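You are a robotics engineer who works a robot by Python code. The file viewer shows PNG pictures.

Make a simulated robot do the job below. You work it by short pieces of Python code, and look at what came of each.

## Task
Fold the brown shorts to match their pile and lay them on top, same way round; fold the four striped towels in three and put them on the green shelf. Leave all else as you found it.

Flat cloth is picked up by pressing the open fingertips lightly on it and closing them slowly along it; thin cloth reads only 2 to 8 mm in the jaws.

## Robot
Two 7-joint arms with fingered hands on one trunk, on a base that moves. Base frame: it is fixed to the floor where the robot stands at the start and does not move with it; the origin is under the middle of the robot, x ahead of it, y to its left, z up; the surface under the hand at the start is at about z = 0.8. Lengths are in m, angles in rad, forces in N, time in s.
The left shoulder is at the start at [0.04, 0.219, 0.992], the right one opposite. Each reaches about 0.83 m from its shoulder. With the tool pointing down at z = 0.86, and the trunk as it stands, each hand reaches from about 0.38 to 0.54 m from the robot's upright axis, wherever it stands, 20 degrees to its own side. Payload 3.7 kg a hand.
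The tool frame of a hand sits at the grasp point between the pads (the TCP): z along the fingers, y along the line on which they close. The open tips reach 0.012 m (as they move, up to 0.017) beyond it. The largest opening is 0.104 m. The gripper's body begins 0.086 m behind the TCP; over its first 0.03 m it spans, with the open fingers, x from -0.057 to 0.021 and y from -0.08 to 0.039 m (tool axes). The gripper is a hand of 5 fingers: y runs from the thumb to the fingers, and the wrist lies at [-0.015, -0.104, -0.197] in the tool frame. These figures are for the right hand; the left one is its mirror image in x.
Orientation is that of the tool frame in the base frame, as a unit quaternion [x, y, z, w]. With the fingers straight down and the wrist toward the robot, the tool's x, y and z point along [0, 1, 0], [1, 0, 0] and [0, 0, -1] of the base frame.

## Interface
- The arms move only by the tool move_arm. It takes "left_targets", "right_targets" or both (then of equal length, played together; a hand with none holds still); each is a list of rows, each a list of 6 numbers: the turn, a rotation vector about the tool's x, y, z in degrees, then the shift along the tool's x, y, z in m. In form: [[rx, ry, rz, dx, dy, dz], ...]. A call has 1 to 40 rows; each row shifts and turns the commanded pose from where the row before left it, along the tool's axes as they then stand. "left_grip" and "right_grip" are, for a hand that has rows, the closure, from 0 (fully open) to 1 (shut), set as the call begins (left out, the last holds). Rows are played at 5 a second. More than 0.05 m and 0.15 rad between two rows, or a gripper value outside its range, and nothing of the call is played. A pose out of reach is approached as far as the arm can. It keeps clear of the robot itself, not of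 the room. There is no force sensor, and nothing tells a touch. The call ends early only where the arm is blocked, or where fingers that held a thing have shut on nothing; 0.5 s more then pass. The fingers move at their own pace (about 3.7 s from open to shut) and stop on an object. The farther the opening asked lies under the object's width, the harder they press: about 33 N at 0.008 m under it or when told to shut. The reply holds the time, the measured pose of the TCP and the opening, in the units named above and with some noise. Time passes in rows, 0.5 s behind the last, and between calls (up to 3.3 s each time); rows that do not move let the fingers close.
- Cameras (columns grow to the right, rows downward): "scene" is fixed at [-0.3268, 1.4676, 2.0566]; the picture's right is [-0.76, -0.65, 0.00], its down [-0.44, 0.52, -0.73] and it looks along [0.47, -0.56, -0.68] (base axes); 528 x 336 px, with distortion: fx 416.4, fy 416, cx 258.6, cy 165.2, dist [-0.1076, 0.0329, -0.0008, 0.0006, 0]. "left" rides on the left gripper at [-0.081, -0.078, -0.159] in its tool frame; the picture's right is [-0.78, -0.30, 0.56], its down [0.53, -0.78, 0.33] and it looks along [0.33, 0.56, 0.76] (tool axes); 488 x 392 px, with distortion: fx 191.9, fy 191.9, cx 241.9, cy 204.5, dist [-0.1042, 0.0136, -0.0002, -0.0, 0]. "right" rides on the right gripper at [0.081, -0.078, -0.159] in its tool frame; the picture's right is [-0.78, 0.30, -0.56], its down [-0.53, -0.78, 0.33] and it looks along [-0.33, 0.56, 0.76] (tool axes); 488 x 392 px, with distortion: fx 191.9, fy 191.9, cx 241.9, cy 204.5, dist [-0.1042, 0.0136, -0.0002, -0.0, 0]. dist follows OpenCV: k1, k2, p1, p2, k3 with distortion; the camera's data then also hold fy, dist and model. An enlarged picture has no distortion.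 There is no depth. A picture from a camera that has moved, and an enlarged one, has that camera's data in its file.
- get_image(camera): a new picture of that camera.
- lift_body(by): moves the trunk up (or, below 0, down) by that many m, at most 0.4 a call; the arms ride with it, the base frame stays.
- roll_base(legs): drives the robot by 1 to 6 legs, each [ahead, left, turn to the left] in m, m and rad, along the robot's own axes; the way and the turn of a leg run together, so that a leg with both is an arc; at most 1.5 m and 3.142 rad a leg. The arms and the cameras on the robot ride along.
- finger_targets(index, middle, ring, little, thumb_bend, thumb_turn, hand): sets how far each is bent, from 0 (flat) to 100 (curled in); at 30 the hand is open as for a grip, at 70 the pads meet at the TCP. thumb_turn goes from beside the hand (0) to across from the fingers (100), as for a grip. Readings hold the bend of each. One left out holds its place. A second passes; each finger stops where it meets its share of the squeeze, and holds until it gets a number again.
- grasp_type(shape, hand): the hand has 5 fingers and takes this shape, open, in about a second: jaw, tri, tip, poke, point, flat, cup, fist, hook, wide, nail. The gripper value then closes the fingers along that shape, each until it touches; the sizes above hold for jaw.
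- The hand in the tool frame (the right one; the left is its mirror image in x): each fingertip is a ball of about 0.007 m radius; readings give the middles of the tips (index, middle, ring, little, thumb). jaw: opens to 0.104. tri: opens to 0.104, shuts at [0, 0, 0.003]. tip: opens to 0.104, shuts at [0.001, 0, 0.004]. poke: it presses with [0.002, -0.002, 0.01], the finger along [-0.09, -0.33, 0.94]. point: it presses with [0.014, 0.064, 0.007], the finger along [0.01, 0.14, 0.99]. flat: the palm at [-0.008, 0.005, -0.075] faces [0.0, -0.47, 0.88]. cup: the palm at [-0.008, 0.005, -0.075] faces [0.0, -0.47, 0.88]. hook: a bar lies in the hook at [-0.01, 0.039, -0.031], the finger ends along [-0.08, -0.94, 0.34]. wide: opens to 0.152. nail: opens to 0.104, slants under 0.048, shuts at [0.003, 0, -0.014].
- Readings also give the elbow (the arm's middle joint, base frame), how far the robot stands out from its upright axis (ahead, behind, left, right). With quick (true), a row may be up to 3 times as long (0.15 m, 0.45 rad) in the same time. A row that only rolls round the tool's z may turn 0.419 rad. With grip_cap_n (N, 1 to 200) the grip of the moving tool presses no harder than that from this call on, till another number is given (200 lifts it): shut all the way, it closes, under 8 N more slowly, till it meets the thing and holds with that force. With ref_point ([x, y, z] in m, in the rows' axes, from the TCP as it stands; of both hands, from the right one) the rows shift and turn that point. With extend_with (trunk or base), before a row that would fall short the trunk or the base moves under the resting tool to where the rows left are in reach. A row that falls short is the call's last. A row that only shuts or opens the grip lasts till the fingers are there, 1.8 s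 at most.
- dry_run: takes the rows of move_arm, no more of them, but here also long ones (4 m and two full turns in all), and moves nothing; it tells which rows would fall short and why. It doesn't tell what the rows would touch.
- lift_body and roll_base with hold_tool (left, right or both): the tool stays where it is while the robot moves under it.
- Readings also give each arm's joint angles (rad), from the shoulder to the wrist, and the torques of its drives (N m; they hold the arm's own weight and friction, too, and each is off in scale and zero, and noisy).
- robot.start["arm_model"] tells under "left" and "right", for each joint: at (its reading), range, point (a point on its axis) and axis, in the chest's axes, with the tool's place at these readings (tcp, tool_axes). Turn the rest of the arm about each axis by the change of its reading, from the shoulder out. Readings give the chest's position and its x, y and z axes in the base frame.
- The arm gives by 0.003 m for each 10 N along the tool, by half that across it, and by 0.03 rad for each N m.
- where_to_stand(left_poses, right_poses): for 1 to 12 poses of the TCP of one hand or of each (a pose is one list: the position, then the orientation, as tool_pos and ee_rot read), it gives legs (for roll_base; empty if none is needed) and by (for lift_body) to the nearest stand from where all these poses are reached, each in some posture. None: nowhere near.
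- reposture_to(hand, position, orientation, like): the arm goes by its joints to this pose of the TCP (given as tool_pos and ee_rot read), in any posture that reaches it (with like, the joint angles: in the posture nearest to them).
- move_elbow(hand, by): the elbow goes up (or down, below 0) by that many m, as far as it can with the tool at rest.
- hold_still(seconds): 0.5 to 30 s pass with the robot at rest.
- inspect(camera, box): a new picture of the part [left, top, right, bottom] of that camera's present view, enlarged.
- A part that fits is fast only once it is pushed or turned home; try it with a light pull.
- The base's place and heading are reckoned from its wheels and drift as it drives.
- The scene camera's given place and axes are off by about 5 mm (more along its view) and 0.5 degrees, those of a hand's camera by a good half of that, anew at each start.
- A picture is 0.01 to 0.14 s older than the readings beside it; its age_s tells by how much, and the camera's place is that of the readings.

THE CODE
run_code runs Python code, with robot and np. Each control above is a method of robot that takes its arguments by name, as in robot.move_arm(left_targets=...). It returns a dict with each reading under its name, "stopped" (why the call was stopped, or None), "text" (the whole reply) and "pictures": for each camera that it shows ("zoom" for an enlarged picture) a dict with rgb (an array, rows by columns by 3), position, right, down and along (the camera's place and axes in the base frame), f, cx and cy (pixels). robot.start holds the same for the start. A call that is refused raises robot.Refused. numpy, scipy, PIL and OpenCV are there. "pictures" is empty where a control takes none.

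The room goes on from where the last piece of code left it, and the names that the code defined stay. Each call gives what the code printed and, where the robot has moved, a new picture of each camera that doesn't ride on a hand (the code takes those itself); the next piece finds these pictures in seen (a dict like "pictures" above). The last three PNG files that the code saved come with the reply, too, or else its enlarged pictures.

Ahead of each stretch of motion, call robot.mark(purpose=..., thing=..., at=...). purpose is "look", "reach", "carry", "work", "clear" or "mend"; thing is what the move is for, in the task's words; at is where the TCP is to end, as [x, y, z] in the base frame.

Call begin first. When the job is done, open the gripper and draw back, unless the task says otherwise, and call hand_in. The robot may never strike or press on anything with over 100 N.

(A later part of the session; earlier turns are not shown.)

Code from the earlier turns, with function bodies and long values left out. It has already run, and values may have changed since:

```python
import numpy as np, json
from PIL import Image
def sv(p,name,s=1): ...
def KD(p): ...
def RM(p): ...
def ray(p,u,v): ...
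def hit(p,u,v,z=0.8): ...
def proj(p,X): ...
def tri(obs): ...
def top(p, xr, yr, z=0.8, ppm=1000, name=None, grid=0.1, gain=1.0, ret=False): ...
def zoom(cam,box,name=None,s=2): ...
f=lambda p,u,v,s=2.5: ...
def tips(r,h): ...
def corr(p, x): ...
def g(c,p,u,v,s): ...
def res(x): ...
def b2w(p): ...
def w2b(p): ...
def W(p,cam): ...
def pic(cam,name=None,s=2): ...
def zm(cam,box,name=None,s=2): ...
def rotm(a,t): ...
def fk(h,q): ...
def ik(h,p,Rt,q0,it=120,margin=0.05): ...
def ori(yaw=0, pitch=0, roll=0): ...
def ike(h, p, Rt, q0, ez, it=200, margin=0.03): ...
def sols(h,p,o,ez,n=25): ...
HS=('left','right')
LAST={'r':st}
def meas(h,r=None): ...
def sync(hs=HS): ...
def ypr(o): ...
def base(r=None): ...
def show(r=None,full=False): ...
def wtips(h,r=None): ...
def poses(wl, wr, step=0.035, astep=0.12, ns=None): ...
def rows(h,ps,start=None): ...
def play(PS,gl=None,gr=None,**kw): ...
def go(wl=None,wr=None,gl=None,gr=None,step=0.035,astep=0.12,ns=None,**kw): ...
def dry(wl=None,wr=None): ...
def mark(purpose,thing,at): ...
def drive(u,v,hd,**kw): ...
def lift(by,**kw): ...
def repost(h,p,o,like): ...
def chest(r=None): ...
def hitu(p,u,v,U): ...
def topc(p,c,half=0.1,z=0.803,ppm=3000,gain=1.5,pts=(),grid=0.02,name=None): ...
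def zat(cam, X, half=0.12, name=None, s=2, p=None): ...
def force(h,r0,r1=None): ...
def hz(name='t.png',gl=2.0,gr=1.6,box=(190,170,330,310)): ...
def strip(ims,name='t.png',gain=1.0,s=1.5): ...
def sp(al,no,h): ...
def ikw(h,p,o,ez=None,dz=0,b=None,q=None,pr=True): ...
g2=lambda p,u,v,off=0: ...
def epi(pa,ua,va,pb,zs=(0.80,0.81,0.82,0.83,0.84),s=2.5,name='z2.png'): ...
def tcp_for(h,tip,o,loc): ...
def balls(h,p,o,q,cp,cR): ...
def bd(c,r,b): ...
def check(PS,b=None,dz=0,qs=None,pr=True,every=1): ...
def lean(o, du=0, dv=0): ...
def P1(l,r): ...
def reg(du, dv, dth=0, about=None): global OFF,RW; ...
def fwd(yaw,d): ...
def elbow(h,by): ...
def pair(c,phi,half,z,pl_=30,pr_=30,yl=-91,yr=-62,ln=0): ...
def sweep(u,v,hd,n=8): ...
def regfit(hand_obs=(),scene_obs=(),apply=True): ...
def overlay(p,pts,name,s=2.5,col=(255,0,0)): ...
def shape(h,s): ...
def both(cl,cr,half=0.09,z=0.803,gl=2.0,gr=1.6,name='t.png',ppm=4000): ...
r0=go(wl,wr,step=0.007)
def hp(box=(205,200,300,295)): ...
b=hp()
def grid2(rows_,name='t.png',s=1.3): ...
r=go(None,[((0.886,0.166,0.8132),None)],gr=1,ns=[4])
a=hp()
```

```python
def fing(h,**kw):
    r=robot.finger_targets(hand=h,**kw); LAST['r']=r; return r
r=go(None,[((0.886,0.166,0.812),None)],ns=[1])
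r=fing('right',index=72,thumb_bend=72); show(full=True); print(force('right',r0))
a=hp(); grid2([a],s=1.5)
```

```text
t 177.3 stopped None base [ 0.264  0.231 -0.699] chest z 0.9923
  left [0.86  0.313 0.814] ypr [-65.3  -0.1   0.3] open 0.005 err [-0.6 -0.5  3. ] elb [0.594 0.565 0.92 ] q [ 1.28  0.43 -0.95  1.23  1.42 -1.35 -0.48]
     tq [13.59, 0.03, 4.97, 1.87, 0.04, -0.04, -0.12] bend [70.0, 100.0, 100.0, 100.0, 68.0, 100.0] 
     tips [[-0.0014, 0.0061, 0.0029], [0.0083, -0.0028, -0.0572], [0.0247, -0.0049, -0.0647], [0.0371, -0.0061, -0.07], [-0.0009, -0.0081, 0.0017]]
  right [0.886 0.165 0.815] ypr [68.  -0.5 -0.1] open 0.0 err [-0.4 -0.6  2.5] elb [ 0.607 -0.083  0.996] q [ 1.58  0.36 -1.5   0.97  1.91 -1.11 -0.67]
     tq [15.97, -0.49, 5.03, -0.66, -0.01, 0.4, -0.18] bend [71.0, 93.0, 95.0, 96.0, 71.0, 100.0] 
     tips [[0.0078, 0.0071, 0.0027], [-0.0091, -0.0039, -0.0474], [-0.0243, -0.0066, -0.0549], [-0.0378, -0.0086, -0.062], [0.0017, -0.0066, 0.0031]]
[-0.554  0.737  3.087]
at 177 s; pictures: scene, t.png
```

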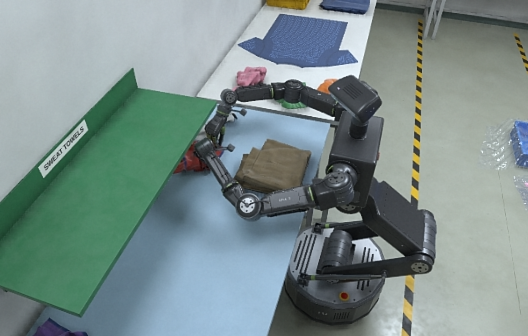

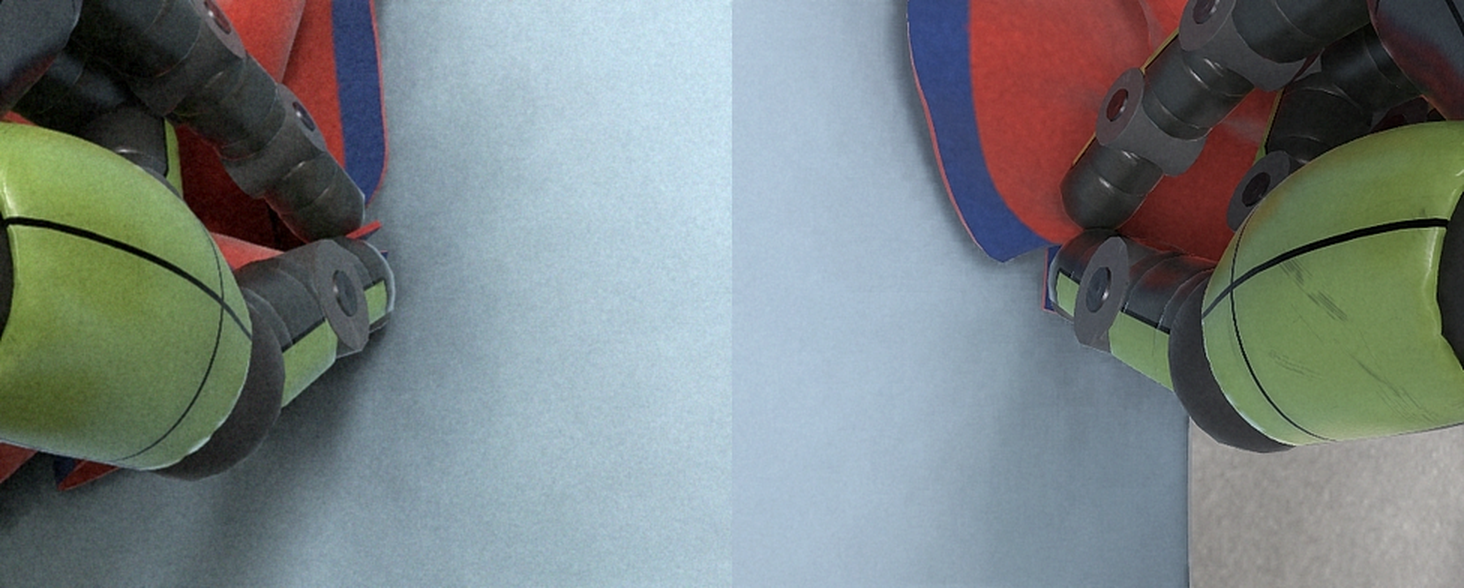

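```python
mark('carry','red striped towel',(0.775,0.34,1.0))
r=go([(None,None)],[(None,None)],gr=1,ns=[2]); print(r['right_bend'],r['right_opening'])
r=go([((0.858,0.316,0.828),ori(-62,2)),((0.845,0.325,0.852),ori(-50,10))],[((0.882,0.165,0.828),ori(65,2)),((0.862,0.155,0.852),ori(52,10))],step=0.01); show(full=True)
a=hp((180,170,340,330)); grid2([a],s=1.5)
```

```text
[76.0, 96.0, 99.0, 100.0, 77.0, 100.0] 0.0056
!! time_s: 179.7
left_tool_pos: [0.6506, 0.6352, 0.8423]
left_ee_rot: [0.871, 0.488, 0.029, 0.05]
left_opening: 0.0048
left_shape: tip
left_bend: [70.0, 100.0, 100.0, 100.0, 68.0, 100.0]
left_fingertips: [[-0.0014, 0.0061, 0.0029], [0.0083, -0.0028, -0.0572], [0.0247, -0.0049, -0.0647], [0.0371, -0.0061, -0.07], [0.0, -0.0083, 0.0017]]
left_joint angles: [1.227, 0.548, -0.892, 1.464, 1.347, -1.257, -0.208]
left_joint torques: [14.78, 0.35, 7.06, 2.52, 0.14, 0.52, 0.03]
left_elbow: [0.2879, 0.7829, 0.9108]
right_tool_pos: [0.7333, 0.493, 0.8435]
right_ee_rot: [0.083, 0.995, 0.057, 0.009]
right_ope
t 179.7 stopped stopped in row 5 (right hand): the held thing left the tool; the commanded pose is now the measured one base [ 0.264  0.231 -0.699] chest z 0.9927
  left [0.85  0.322 0.842] ypr [-54.8   6.6   0.1] open 0.0048 err [0. 0. 0.] elb [0.575 0.601 0.911] q [ 1.23  0.55 -0.89  1.46  1.35 -1.26 -0.21]
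     tq [14.78, 0.35, 7.06, 2.52, 0.14, 0.52, 0.03] bend [70.0, 100.0, 100.0, 100.0, 68.0, 100.0] 
     tips [[-0.0014, 0.0061, 0.0029], [0.0083, -0.0028, -0.0572], [0.0247, -0.0049, -0.0647], [0.0371, -0.0061, -0.07], [0.0, -0.0083, 0.0017]]
  right [0.87  0.158 0.844] ypr [57.2  6.6 -0.5] open 0.0 err [0. 0. 0.] elb [ 0.582 -0.139  1.01 ] q [ 1.63  0.55 -1.55  1.31  1.82 -0.9  -0.32]
     tq [16.33, -0.82, 6.87, -1.22, 0.17, 0.62, -0.2] bend [73.0, 96.0, 98.0, 99.0, 74.0, 100.0] 
     tips [[0.0047, -0.0037, 0.0008], [-0.0093, -0.0029, -0.0528], [-0.0252, -0.0071, -0.06], [-0.0358, -0.0064, -0.0664], [-0.0074, 0.0034, -0.0006]]
at 180 s; pictures: scene, t.png
```

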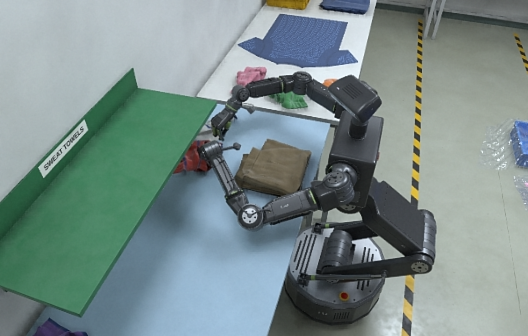

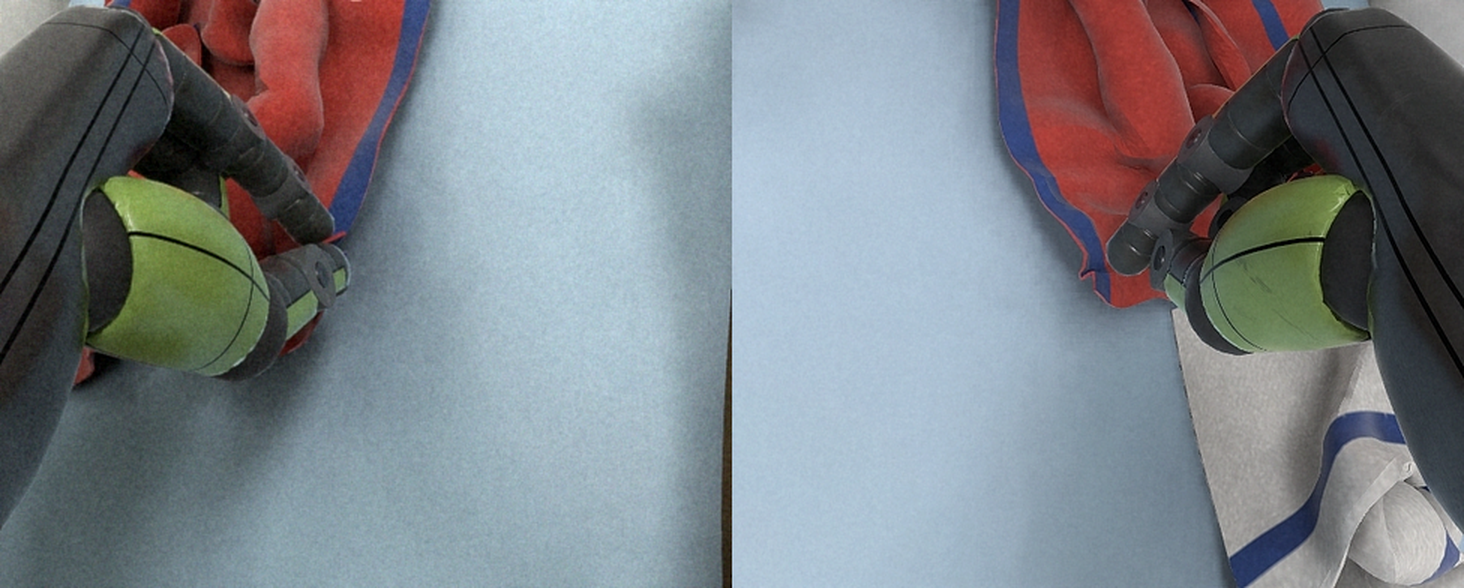

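```python
mark('mend','red striped towel',(0.88,0.17,0.812))
shape('right','tri')
r=go(None,[((0.872,0.160,0.846),ori(57,0))],gr=0.66,ns=[8]); show(full=True)
def both(cl,cr,half=0.09,z=0.803,gl=2.0,gr=1.6,name='t.png',ppm=4000):
    ims=[]
    for h,c,g_ in (('left',cl,gl),('right',cr,gr)):
        if c is None: continue
        idx={'tip':[0,4],'tri':[0,1,4]}.get(LAST['r'][h+'_shape'],[0,1,2,4])
        ims.append(topc(zat(h,[c[0],c[1],z],half),c,half,z,gain=g_,pts=wtips(h)[idx],ppm=ppm))
    n=min(i.shape[0] for i in ims); Image.fromarray(np.hstack([i[:n] for i in ims])).save(name)
both((0.88,0.17),(0.88,0.17),half=0.07,z=0.803,gl=1.6,gr=1.1)
a=hp((180,170,340,330)); grid2([a],s=1.5,name='t2.png')
```

```text
t 182.7 stopped None base [ 0.264  0.231 -0.699] chest z 0.9927
  left [0.85  0.321 0.842] ypr [-54.9   6.7   0. ] open 0.0048 err [ 0.1 -0.1 -0.2] elb [0.575 0.601 0.911] q [ 1.23  0.55 -0.89  1.46  1.35 -1.26 -0.21]
     tq [14.28, 0.71, 6.67, 2.25, 0.18, 0.54, -0.05] bend [70.0, 100.0, 100.0, 100.0, 68.0, 100.0] 
     tips [[-0.0014, 0.0061, 0.0029], [0.0083, -0.0028, -0.0572], [0.0247, -0.0049, -0.0647], [0.0371, -0.0061, -0.07], [0.0, -0.0083, 0.0017]]
  right [0.872 0.16  0.846] ypr [57.1 -0.1 -0. ] open 0.0358 err [-0.2  0.3  0.1] elb [ 0.594 -0.114  1.023] q [ 1.67  0.46 -1.57  1.2   1.83 -1.02 -0.32]
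     tq [17.1, -0.78, 6.35, -1.19, 0.03, 0.72, -0.14] bend [57.0, 56.0, 95.0, 96.0, 56.0, 100.0] 
     tips [[0.0087, 0.0238, 0.0042], [-0.0091, 0.0248, 0.0039], [-0.0253, -0.0066, -0.0552], [-0.0362, -0.0084, -0.0618], [-0.0001, -0.0247, 0.0031]]
at 183 s; pictures: scene, t.png, t2.png
```

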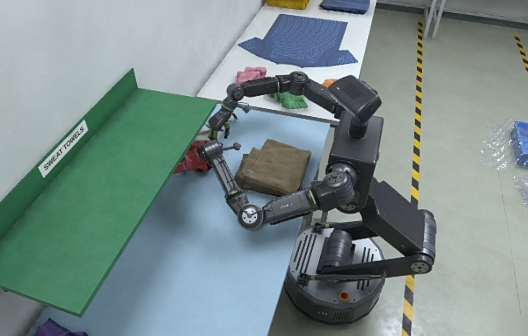

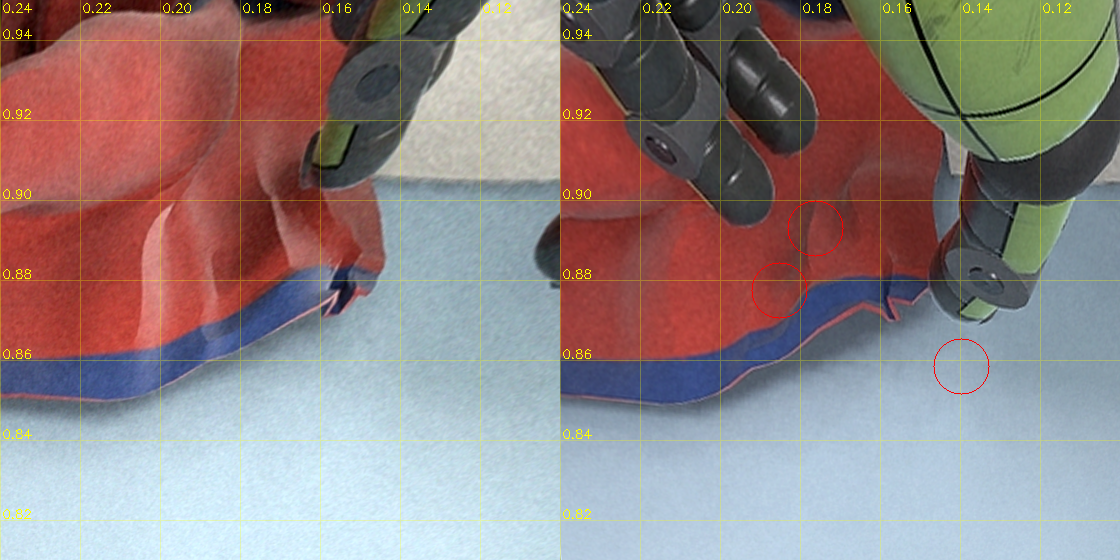

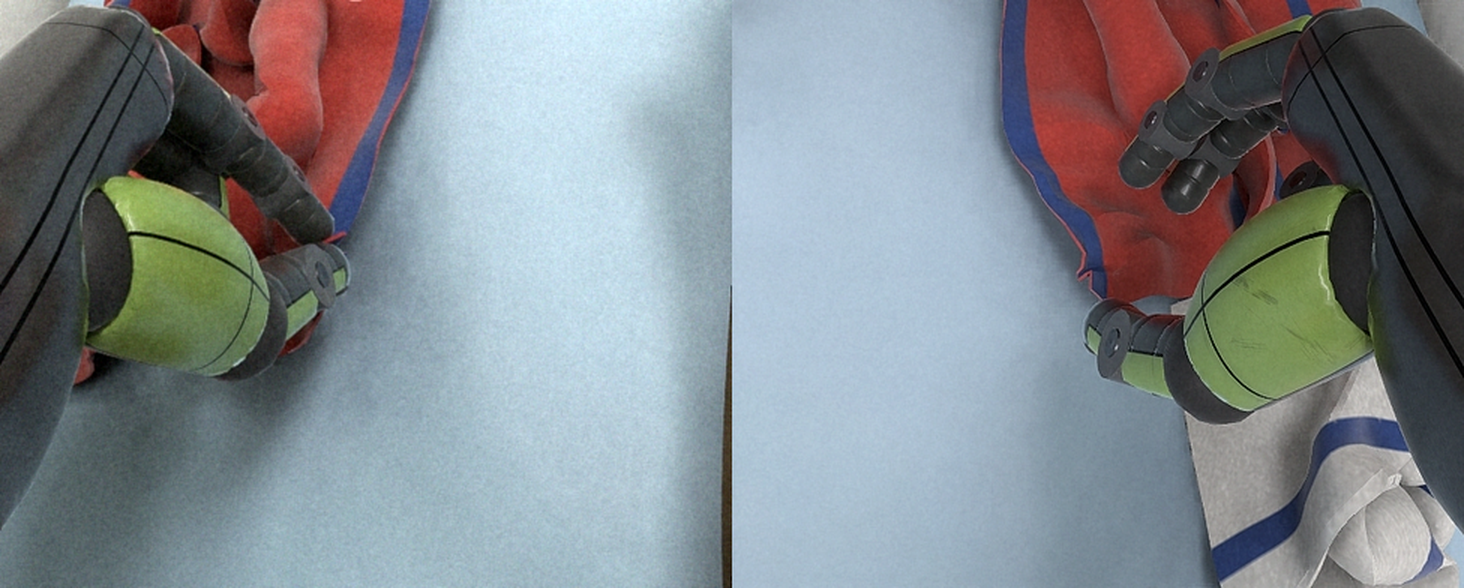

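```python
r0=go(None,[((0.882,0.160,0.826),ori(58,0))],gr=0.7,step=0.008)
r=go(None,[((0.882,0.160,0.811),None)],step=0.005)
r=go(None,[(None,None)],gr=1,ns=[6]); show(full=True); print(force('right',r0))
a=hp(); grid2([a],s=1.5)
```

```text
t 187.9 stopped None base [ 0.264  0.231 -0.699] chest z 0.9929
  left [0.85  0.322 0.842] ypr [-54.9   6.7   0. ] open 0.0048 err [-0.4 -0.1  0.1] elb [0.575 0.601 0.911] q [ 1.23  0.55 -0.89  1.46  1.35 -1.26 -0.21]
     tq [14.94, 0.13, 6.56, 2.01, 0.18, 0.64, 0.02] bend [70.0, 100.0, 100.0, 100.0, 68.0, 100.0] 
     tips [[-0.0014, 0.0061, 0.0029], [0.0083, -0.0028, -0.0572], [0.0247, -0.0049, -0.0647], [0.0371, -0.0061, -0.07], [0.0, -0.0083, 0.0017]]
  right [0.882 0.161 0.815] ypr [58.1  0.1 -0.1] open 0.0 err [0.3 0.7 4.2] elb [ 0.598 -0.106  1.003] q [ 1.6   0.44 -1.56  1.13  1.82 -1.   -0.4 ]
     tq [13.48, -1.03, 4.14, -0.96, -0.15, 0.11, -0.25] bend [70.0, 72.0, 100.0, 100.0, 70.0, 100.0] 
     tips [[0.0089, 0.0005, 0.0035], [-0.0086, 0.0018, 0.0034], [-0.0248, -0.0053, -0.0659], [-0.0372, -0.0055, -0.0694], [0.0008, -0.0119, 0.0045]]
[-0.037  0.407  5.867]
at 188 s; pictures: scene, t.png
```

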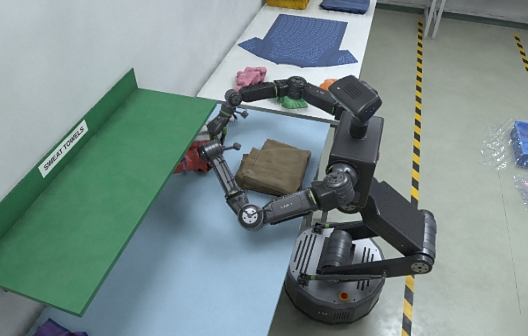

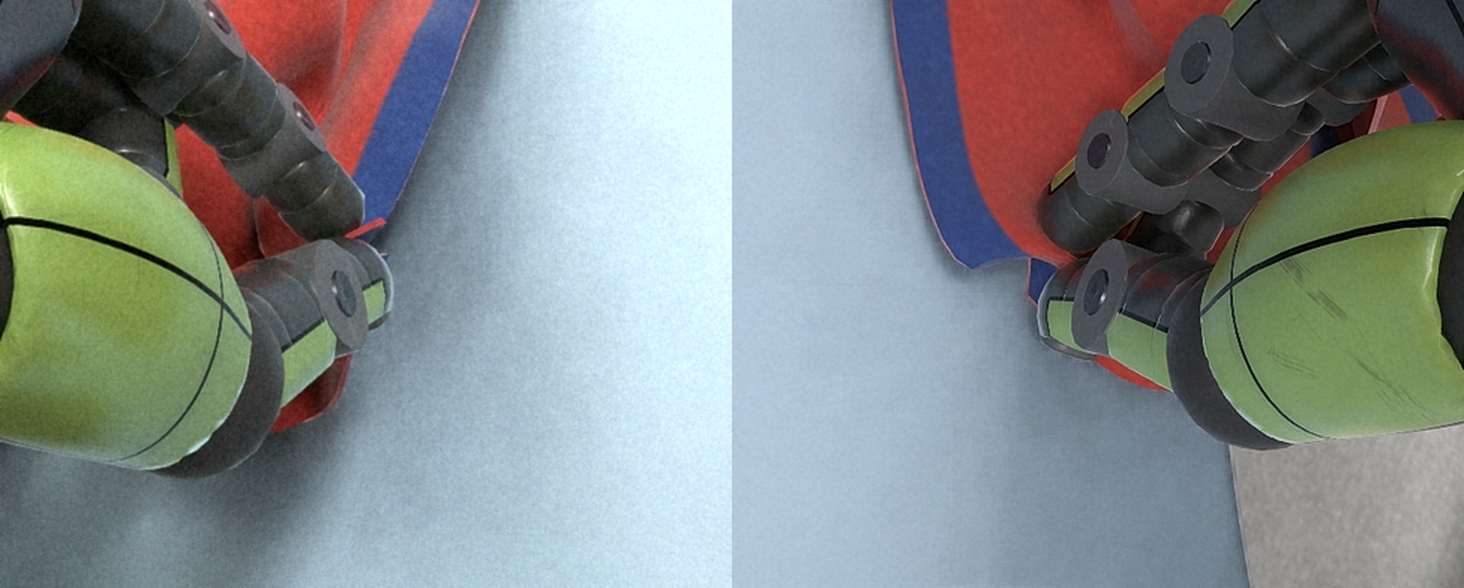

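```python
mark('carry','red striped towel',(0.775,0.33,1.0))
wl=[((0.845,0.324,0.850),ori(-52,8)),((0.815,0.325,0.88),ori(-45,18)),((0.785,0.33,0.96),ori(-40,28))]
wr=[((0.876,0.160,0.835),ori(56,3)),((0.825,0.153,0.88),ori(48,18)),((0.785,0.152,0.96),ori(40,28))]
check(poses(wl,wr),pr=2)
r=go(wl,wr,step=[0.008,0.015,0.02]); show()
Lw=pic('left'); Rw=pic('right'); strip([Lw['rgb'],Rw['rgb']],'t.png',gain=1.2)
```

```text
{'shelf': (0.041, 'left', 'wrist', 0), 'wall': (0.201, 'right', 'fing', 0), 'table': (0.038, 'left', 'elbow', 3), 'self': (0.069, 'fing', 'fing', 0)} ik {'left': 0.0, 'right': 0.0002}
      left [ 1.12  0.58 -0.88  1.52  1.13 -1.24 -0.14] [ 1.21  0.79 -0.7   2.03  1.32 -1.12  0.36]
      right [ 1.63  0.49 -1.58  1.22  1.19 -0.96 -0.31] [ 1.8   0.91 -1.53  2.01  1.8  -0.66  0.67]
t 191.4 stopped None base [ 0.264  0.231 -0.699] chest z 0.9929
  left [0.785 0.33  0.96 ] ypr [-40.   28.1  -0.2] open 0.0048 err [-0.5 -0.3  0.4] elb [0.529 0.663 0.912] q [ 1.15  0.78 -0.69  2.03  1.12 -1.14  0.36]
  right [0.785 0.151 0.96 ] ypr [39.7 28.1  0.3] open 0.0 err [ 0.  -0.6 -0.5] elb [ 0.504 -0.229  1.041] q [ 1.8   0.92 -1.53  2.02  1.19 -0.7   0.67]
at 191 s; pictures: scene, t.png
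```

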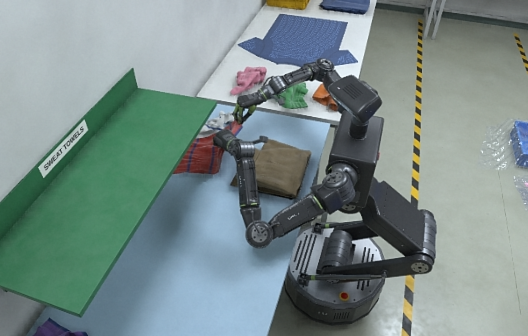

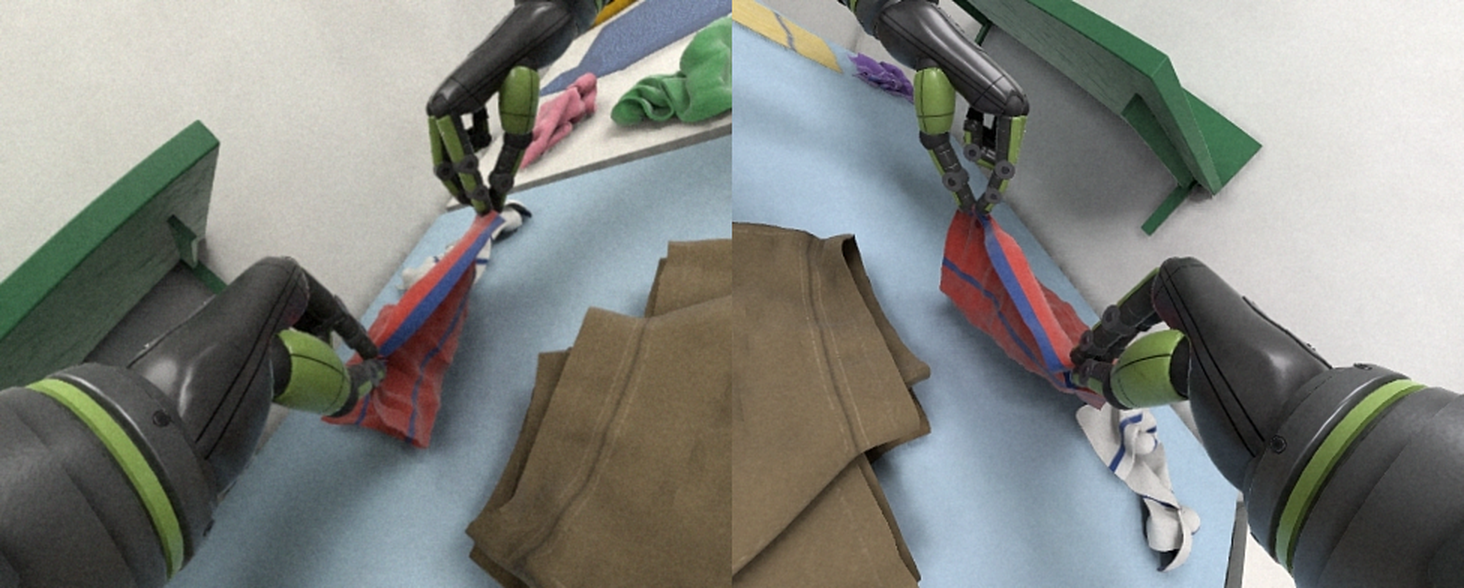

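```python
wl=[((0.768,0.335,1.06),ori(-36,42))]; wr=[((0.772,0.149,1.06),ori(36,42))]
qs,_,_=check(poses(wl,wr),pr=2); dry(wl,wr)
for dz in (0.03,0.06,0.09,0.12,0.2):
    check(P1((np.array(wl[0][0])+[0,0,dz],wl[0][1]),(np.array(wr[0][0])+[0,0,dz],wr[0][1])),dz=dz,qs=qs)
```

```text
{'shelf': (0.008, 'left', 'fing', 2), 'wall': (0.317, 'right', 'fing', 0), 'table': (0.059, 'left', 'elbow', 0), 'self': (0.124, 'fing', 'fing', 0)} ik {'left': 0.0, 'right': 0.0}
      left [ 1.17  0.8  -0.64  2.07  1.04 -1.13  0.41] [ 1.23  0.8  -0.57  2.13  1.1  -1.12  0.52]
      right [ 1.83  0.93 -1.49  2.05  1.02 -0.72  0.75] [ 1.87  0.96 -1.4   2.1   1.13 -0.7   0.9 ]
every row is in reach
   {'shelf': (0.008, 'left', 'fing', 0), 'wall': (0.334, 'right', 'fing', 0), 'table': (0.103, 'left', 'elbow', 0), 'self': (0.141, 'fing', 'fing', 0)} ik {'left': 0.0, 'right': 0.0}
   {'shelf': (0.015, 'left', 'tips', 0), 'wall': (0.334, 'right', 'fing', 0), 'table': (0.133, 'left', 'elbow', 0), 'self': (0.141, 'fing', 'fing', 0)} ik {'left': 0.0, 'right': 0.0}
   {'shelf': (0.02, 'left', 'tips', 0), 'wall': (0.334, 'right', 'fing', 0), 'table': (0.163, 'left', 'elbow', 0), 'self': (0.141, 'fing', 'fing', 0)} ik {'left': 0.0, 'right': 0.0}
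   {'shelf': (0.04, 'left', 'tips', 0), 'wall': (0.334, 'right', 'fing', 0), 'table': (0.193, 'left', 'elbow', 0), 'self': (0.141, 'fing', 'fing', 0)} ik {'left': 0.0, 'right': 0.0}
   {'shelf': (0.112, 'left', 'tips', 0), 'wall': (0.334, 'right', 'fing', 0), 'table': (0.273, 'left', 'elbow', 0), 'self': (0.141, 'fing', 'fing', 0)} ik {'left': 0.0, 'right': 0.0}
at 192 s; pictures: scene
```

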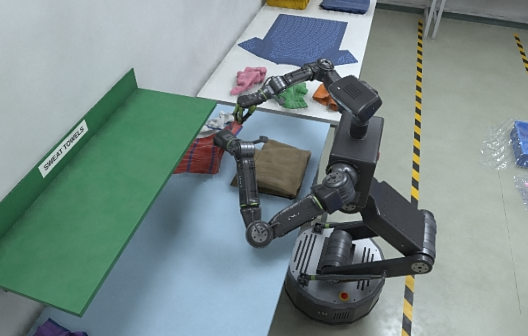

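```python
wl=[((0.757,0.333,1.06),ori(-34,44))]; wr=[((0.772,0.148,1.06),ori(36,42))]
check(poses(wl,wr))
r=go(wl,wr,step=0.02); r=lift(0.22); show()
z=zm('scene',[160,50,300,200],'z1.png',2.5)
Lw=pic('left'); Rw=pic('right'); strip([Lw['rgb'],Rw['rgb']],'t.png',gain=1.2)
```

```text
{'shelf': (0.021, 'left', 'fing', 2), 'wall': (0.317, 'right', 'fing', 0), 'table': (0.057, 'left', 'elbow', 0), 'self': (0.124, 'fing', 'fing', 0)} ik {'left': 0.0, 'right': 0.0}
t 196.9 stopped None base [ 0.264  0.231 -0.699] chest z 1.2131
  left [0.756 0.334 1.28 ] ypr [-34.1  43.8  -0.1] open 0.0048 err [0. 0. 0.] elb [0.527 0.672 1.151] q [ 1.22  0.81 -0.57  2.2   0.97 -1.14  0.61]
  right [0.771 0.147 1.279] ypr [35.9 42.2  0.3] open 0.0 err [0. 0. 0.] elb [ 0.484 -0.242  1.273] q [ 1.87  0.98 -1.4   2.11  1.02 -0.71  0.9 ]
at 197 s; pictures: scene, z1.png, t.png
```

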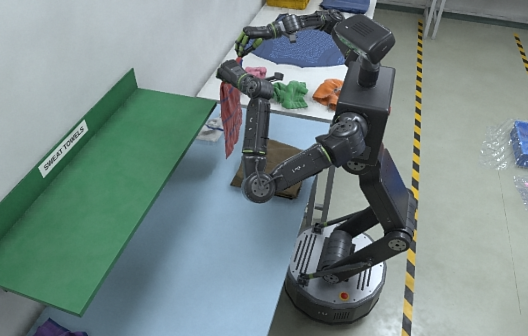

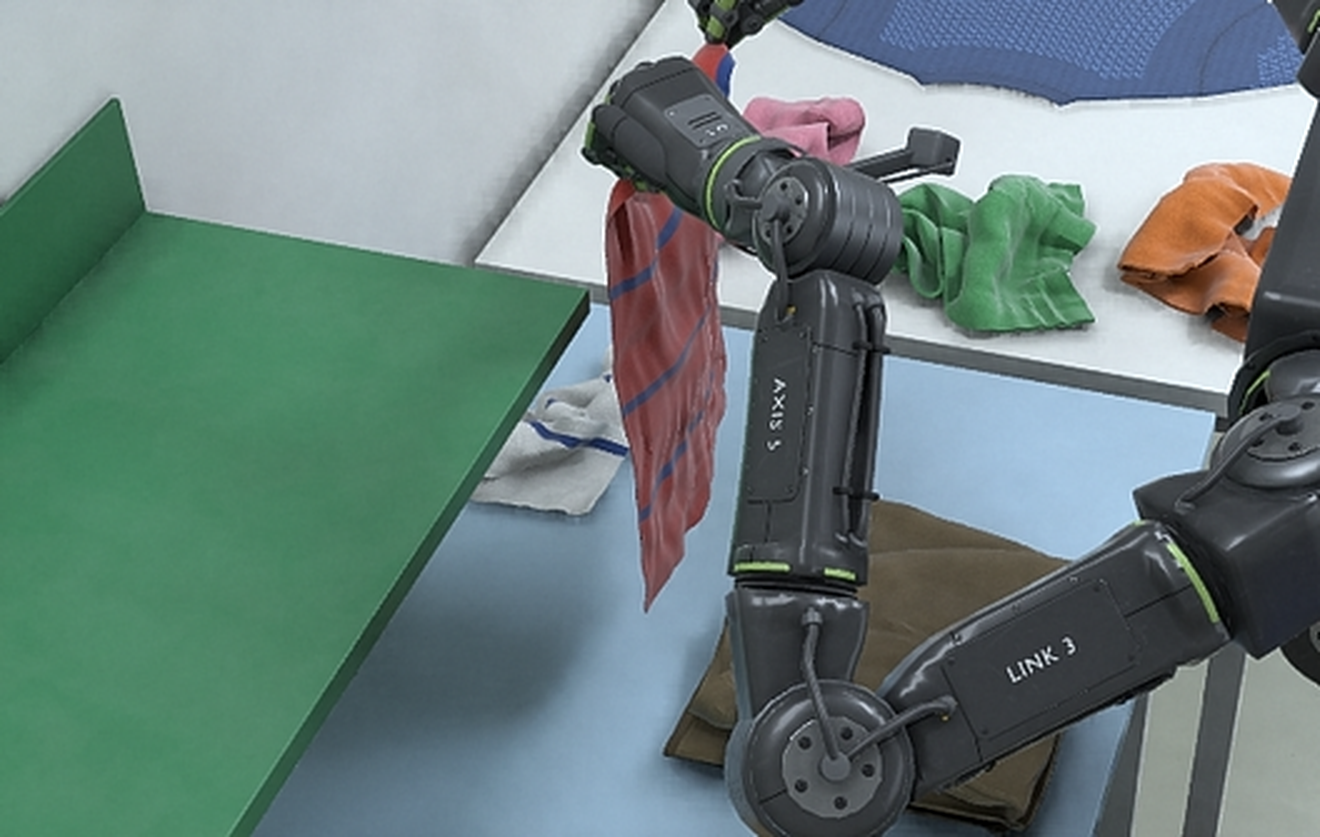

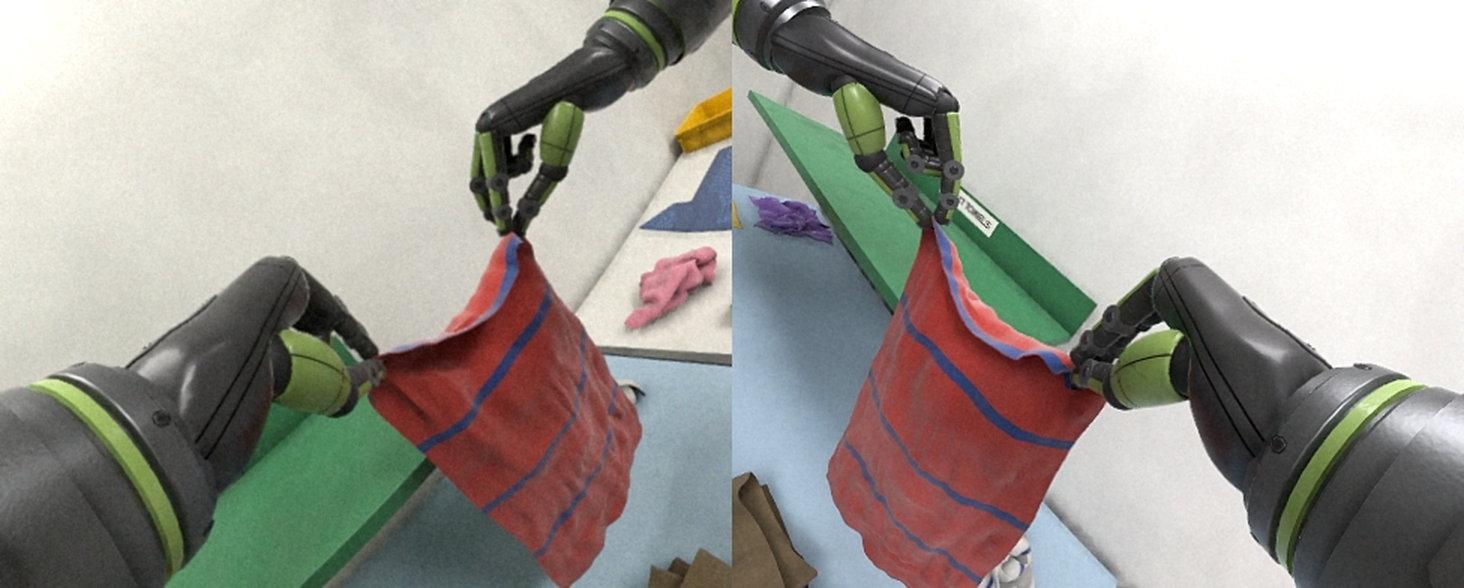

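```python
print('bottom left',tri([f(z,648,611),g2(Rw,827,478,732)]))
print('s1 left',tri([f(z,611,292),g2(Rw,905,296,732),g2(Lw,421,448)]))
print('s2 left',tri([f(z,624,412),g2(Rw,870,372,732),g2(Lw,485,511)]))
print('s3 left',tri([f(z,641,517),g2(Rw,846,443,732),g2(Lw,535,555)]))
print('s1 right',tri([g2(Rw,1077,443,732),g2(Lw,549,293)]))
print('s2 right',tri([g2(Rw,1026,527,732),g2(Lw,585,335)]))
sweep(0.0,0.73,0)
r=drive(0.0,0.73,0); show()
z=zm('scene',[150,100,400,300],'z1.png',2.5)
Lw=pic('left'); Rw=pic('right'); strip([Lw['rgb'],Rw['rgb']],'t.png',gain=1.2)
```

```text
bottom left (array([0.783, 0.317, 0.889]), [0.0037852949933593924, 0.0037852949933595533])
s1 left (array([0.782, 0.336, 1.185]), [0.0025210864060837917, 0.0017288325783491984, 0.003271015060155897])
s2 left (array([0.782, 0.33 , 1.083]), [0.001638010630647108, 0.002035499307888411, 0.0027683667204239817])
s3 left (array([0.784, 0.316, 0.976]), [0.003539071750359899, 0.0042402201037898685, 0.0061240945995241925])
s1 right (array([0.809, 0.119, 1.186]), [0.012536387205856888, 0.012536387205856854])
s2 right (array([0.807, 0.099, 1.097]), [0.0020579483337919337, 0.002057948333791633])
   {'shelf': (0.134, 'left', 'tips', 0.0), 'wall': (0.334, 'right', 'fing', 0.0), 'table': (0.292, 'left', 'elbow', 0.375), 'chest': (np.float64(0.06), 0.0)}
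t 201.4 stopped None base [0.002 0.731 0.275] chest z 1.2132
  left [0.488 0.838 1.28 ] ypr [-33.2  43.9  -0.3] open 0.0048 err [0. 0. 0.] elb [0.255 1.173 1.151] q [ 1.22  0.81 -0.57  2.2   0.97 -1.14  0.61]
  right [0.506 0.653 1.28 ] ypr [36.9 42.1  0. ] open 0.0 err [0. 0. 0.] elb [0.225 0.259 1.274] q [ 1.87  0.98 -1.4   2.11  1.03 -0.71  0.89]
at 202 s; pictures: scene, z1.png, t.png
```

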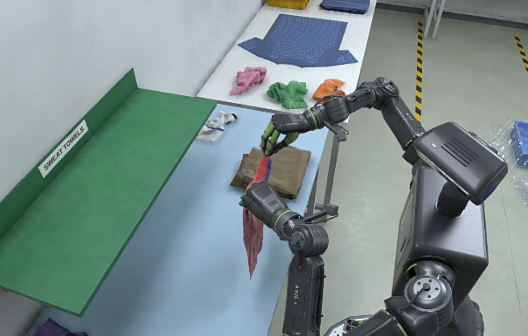

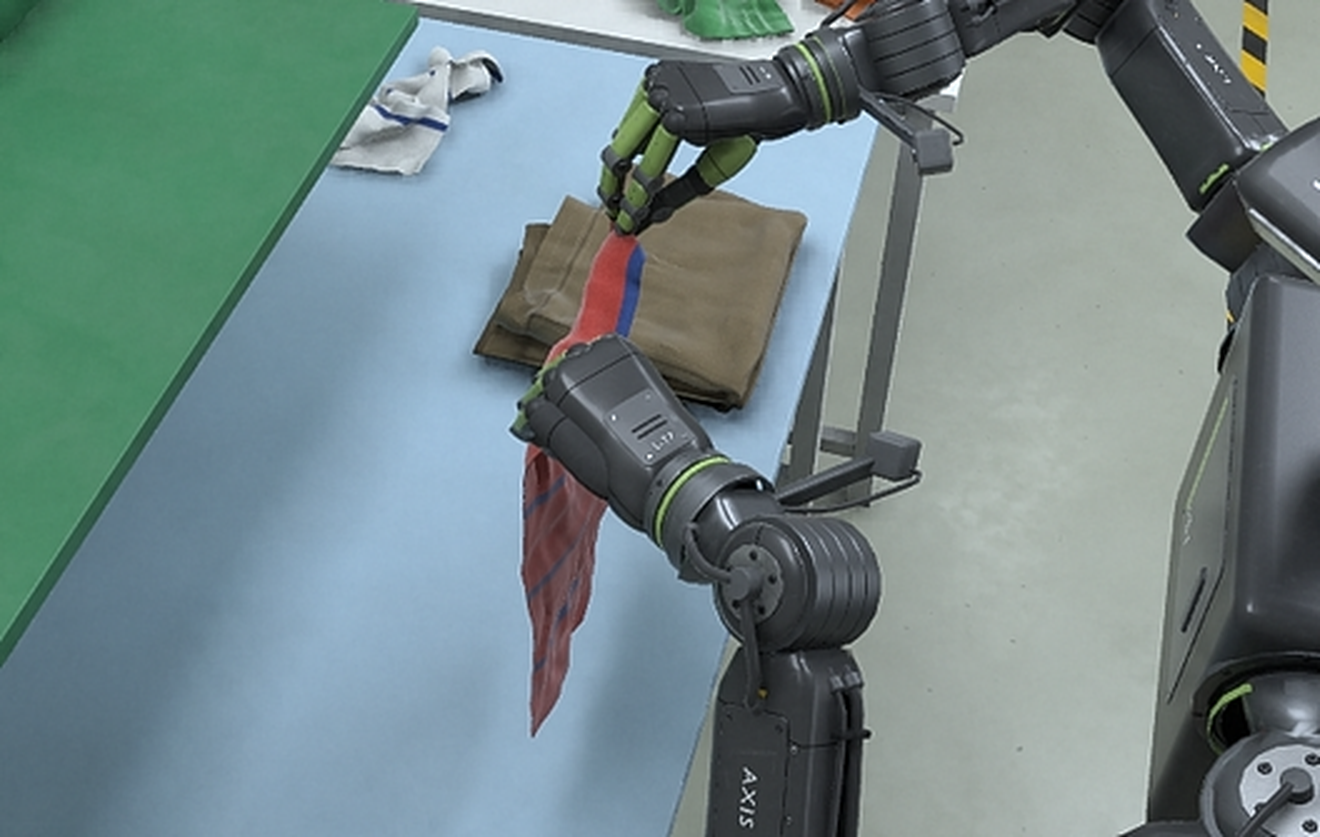

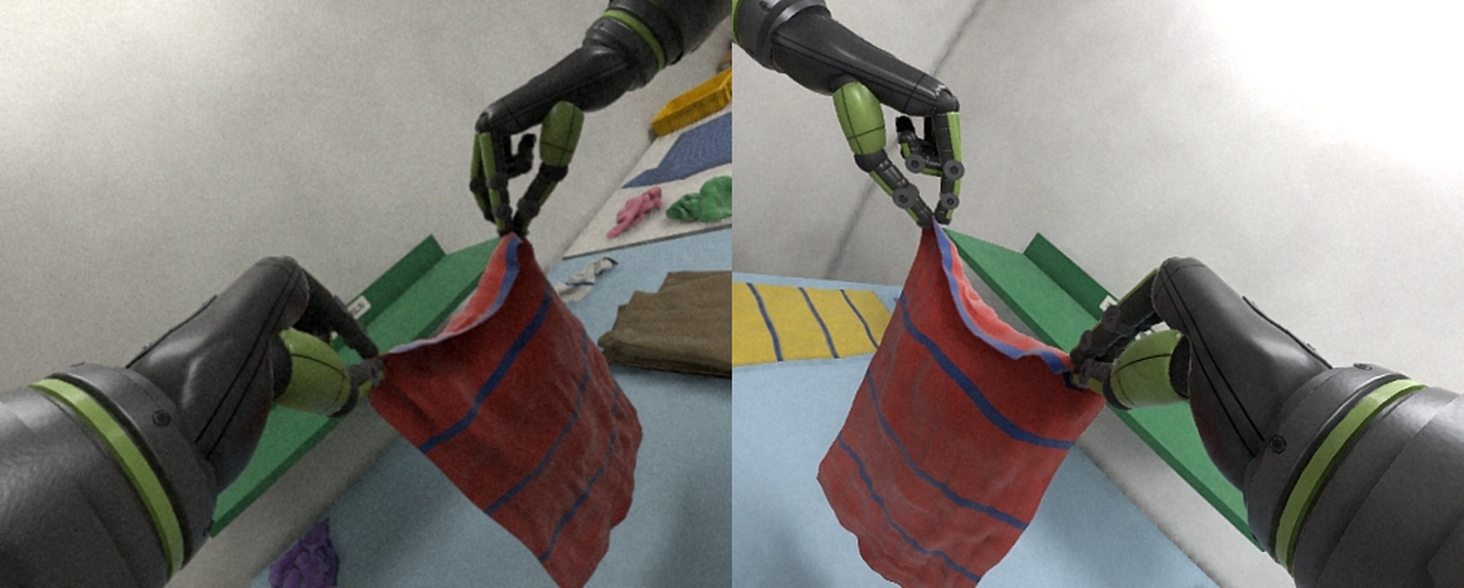

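```python
def pr2(u,v,z,half,yaw=30,pit=35,dzl=0):
    return (np.array([u,v+half,z+dzl]),ori(-yaw,pit)),(np.array([u,v-half,z]),ori(yaw,pit))
def two(seq): return [s[0] for s in seq],[s[1] for s in seq]
V0=0.74; HF=0.100
wl,wr=two([pr2(0.465,V0,1.205,HF,32,40),pr2(0.50,V0,1.178,HF,32,40),pr2(0.744,V0,0.925,HF,30,34)])
qs,_,_=check(poses(wl,wr),pr=2); dry(wl,wr)
check(P1(*pr2(0.644,V0,0.822,HF,30,35)),qs=qs,pr=2)
mark('work','red striped towel',(0.644,V0+HF,0.822))
r=go(wl,wr,step=[0.02,0.015,0.02]); show()
z=zm('scene',[160,160,320,300],'z1.png',2.5)
Lw=pic('left'); Rw=pic('right'); strip([Lw['rgb'],Rw['rgb']],'t.png',gain=1.2)
```

```text
{'shelf': (0.108, 'left', 'fing', 13), 'wall': (0.358, 'right', 'fing', 15), 'table': (0.161, 'right', 'palm', 15), 'self': (0.146, 'fing', 'fing', 0)} ik {'left': 0.0003, 'right': 0.0002}
      left [ 0.87  0.38 -1.13  0.86  0.7  -1.13 -0.54] [ 1.14  0.9  -0.57  2.36  1.58 -0.23  0.7 ]
      right [ 1.29  0.39 -1.68  0.88  0.32 -0.86  1.  ] [ 1.83  1.07 -1.41  2.37  0.91  0.    1.17]
every row is in reach
   {'shelf': (0.259, 'right', 'fing', 0), 'wall': (0.459, 'right', 'fing', 0), 'table': (0.057, 'right', 'palm', 0), 'self': (0.148, 'fing', 'fing', 0)} ik {'left': 0.0002, 'right': 0.0001}
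      left [ 0.61  0.44 -0.82  1.19  1.03 -0.17 -0.31] [ 0.61  0.44 -0.82  1.19  1.03 -0.17 -0.31]
      right [ 0.73  0.49 -1.09  1.21 -0.01 -0.12  0.93] [ 0.73  0.49 -1.09  1.21 -0.01 -0.12  0.93]
t 209.7 stopped None base [0.002 0.731 0.275] chest z 1.2131
  left [0.746 0.841 0.924] ypr [-30.3  34.    0.4] open 0.0048 err [ 2.2  1.1 -0.7] elb [0.305 1.051 1.077] q [ 1.07  0.38 -1.12  0.87  1.54 -0.24 -0.52]
  right [0.745 0.64  0.925] ypr [30.1 34.2  0. ] open 0.0 err [ 1.   0.5 -0.1] elb [0.329 0.406 1.128] q [ 1.29  0.4  -1.67  0.9   0.37  0.    1.12]
at 210 s; pictures: scene, z1.png, t.png
```

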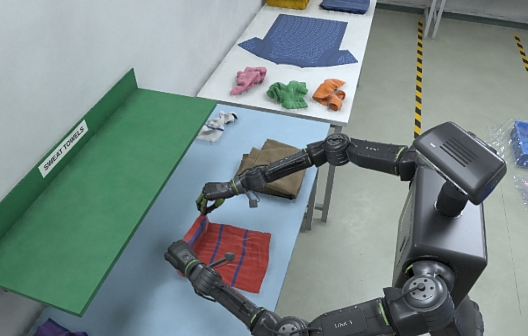

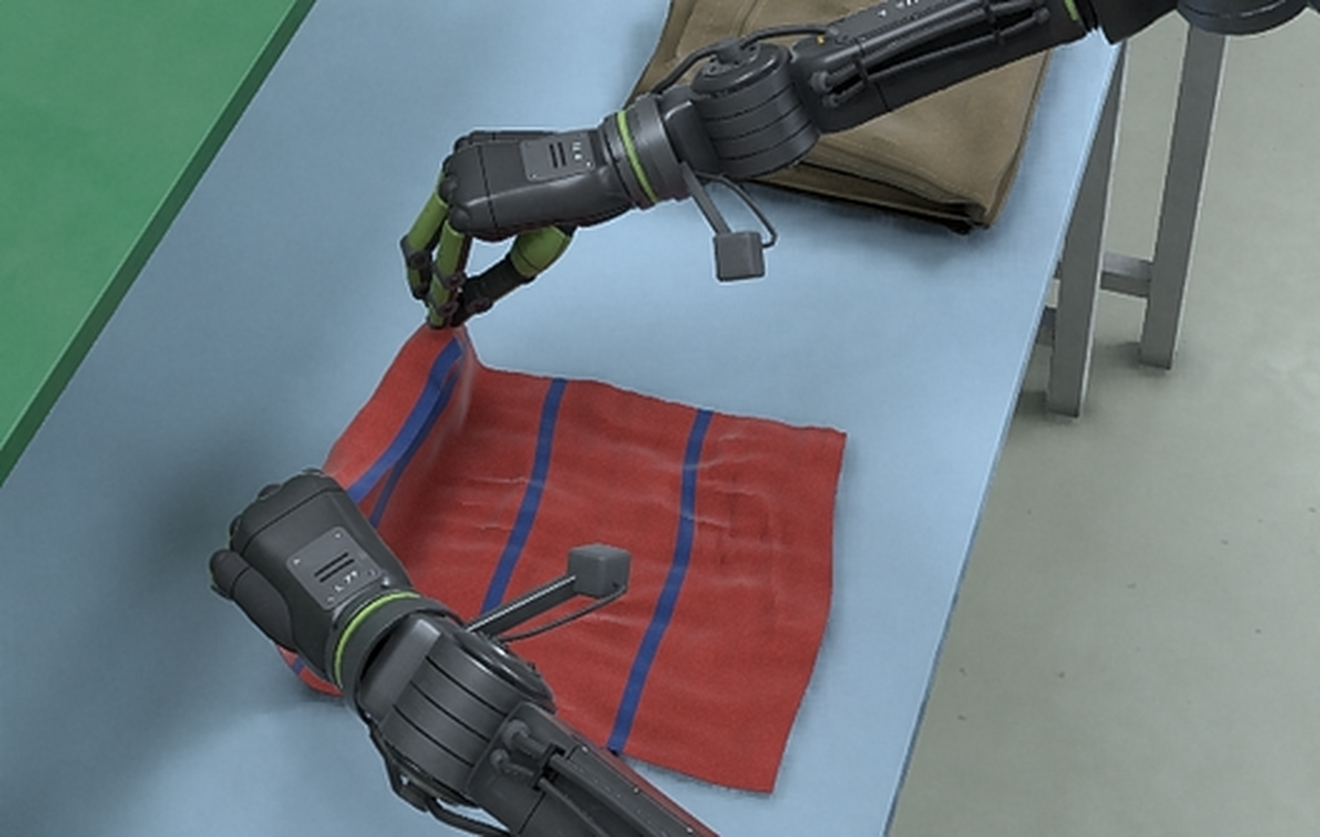

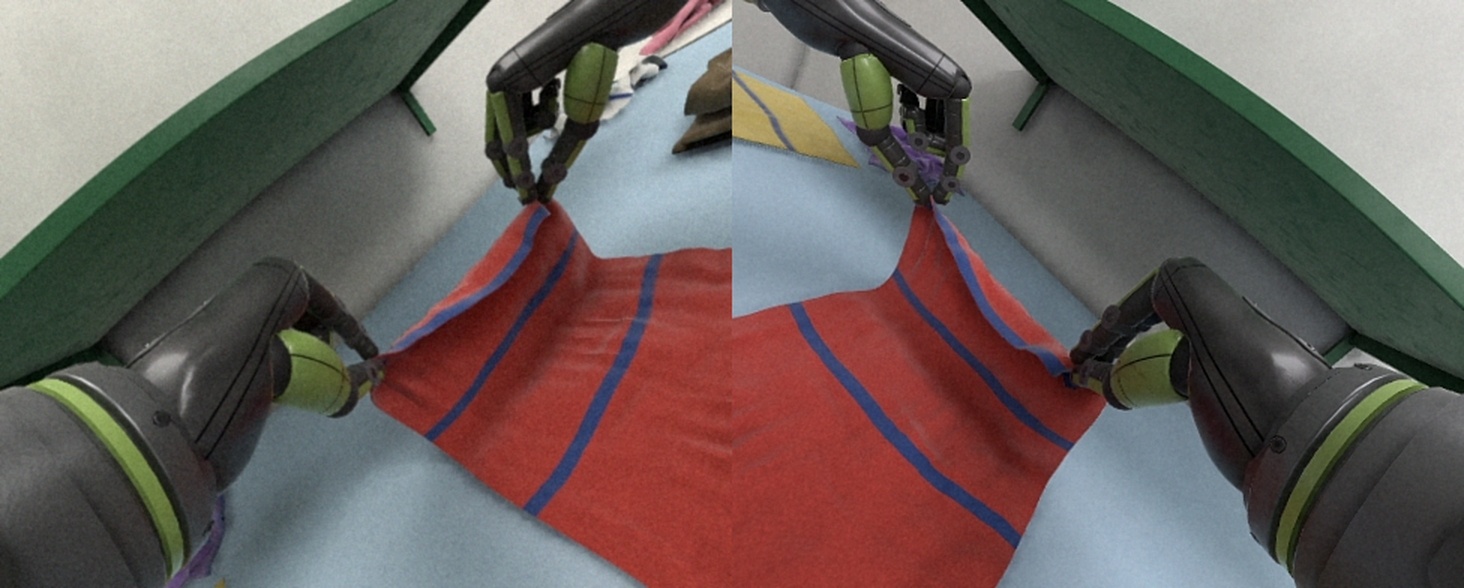

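```python
print('end',hit(*f(z,846,433),.802),hit(*f(z,772,793),.802))
print('s3',hit(*f(z,706,410),.802),hit(*f(z,616,751),.802))
print('s2',hit(*f(z,560,378),.802),hit(*g2(Lw,531,512),.802),hit(*g2(Lw,655,255),.802),hit(*g2(Rw,797,304,732),.802),hit(*g2(Rw,1016,543,732),.802))
print('s1',tri([g2(Lw,430,438),g2(Rw,896,275,732)]),tri([g2(Lw,576,235),g2(Rw,1069,447,732)]))
```

```text
end [0.519 0.567 0.802] [0.49  0.818 0.802]
s3 [0.609 0.576 0.802] [0.582 0.819 0.802]
s2 [0.708 0.579 0.802] [0.673 0.836 0.802] [0.705 0.589 0.802] [0.678 0.832 0.802] [0.701 0.587 0.802]
s1 (array([0.768, 0.846, 0.815]), [0.0005724430128207, 0.000572443012820635]) (array([0.761, 0.605, 0.843]), [0.0011297001886253042, 0.0011297001886251838])
at 210 s; pictures: none, as the robot has not moved
```

```python
wl=[((0.742,0.834,0.924),ori(-24,34)),((0.686,0.827,0.880),ori(-22,35)),((0.634,0.821,0.824),ori(-20,35))]
wr=[((0.763,0.636,0.912),ori(34,34)),((0.715,0.630,0.873),ori(34,35)),((0.669,0.624,0.824),ori(34,35))]
check(poses(wl,wr),pr=2); dry(wl,wr)
r=go(wl,wr,step=0.015); show()
z=zm('scene',[185,205,305,305],'z1.png',2.5)
top(z,(0.42,0.86),(0.5,0.92),z=0.805,ppm=2000,name='t2.png',grid=0.05)
Lw=pic('left'); Rw=pic('right'); strip([Lw['rgb'],Rw['rgb']],'t.png',gain=1.2)
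```

```text
{'shelf': (0.115, 'right', 'palm', 0), 'wall': (0.337, 'right', 'fing', 0), 'table': (0.059, 'right', 'palm', 6), 'self': (0.146, 'cam', 'cam', 6)} ik {'left': 0.0003, 'right': 0.0003}
      left [ 0.44  0.29 -0.99  0.98  0.12 -0.36  0.16] [ 0.99  0.36 -0.59  1.34  0.78 -0.29  0.37]
      right [ 0.89  0.26 -1.88  0.58  0.32  0.06  0.75] [ 1.32  0.5  -1.3   1.04  0.43  0.26  1.22]
every row is in reach
t 214.1 stopped None base [0.002 0.731 0.275] chest z 1.2128
  left [0.635 0.821 0.824] ypr [-20.3  35.    0.5] open 0.0048 err [ 1.   0.4 -0.2] elb [0.185 1.028 0.943] q [ 0.45  0.29 -0.6   1.34  0.1  -0.34  0.38]
  right [0.67  0.625 0.825] ypr [34.1 35.1 -0. ] open 0.0 err [1.2 0.9 0.7] elb [0.27  0.376 1.039] q [ 0.9   0.5  -1.31  1.03  0.31  0.07  0.77]
at 214 s; pictures: scene, z1.png, t2.png, t.png
```

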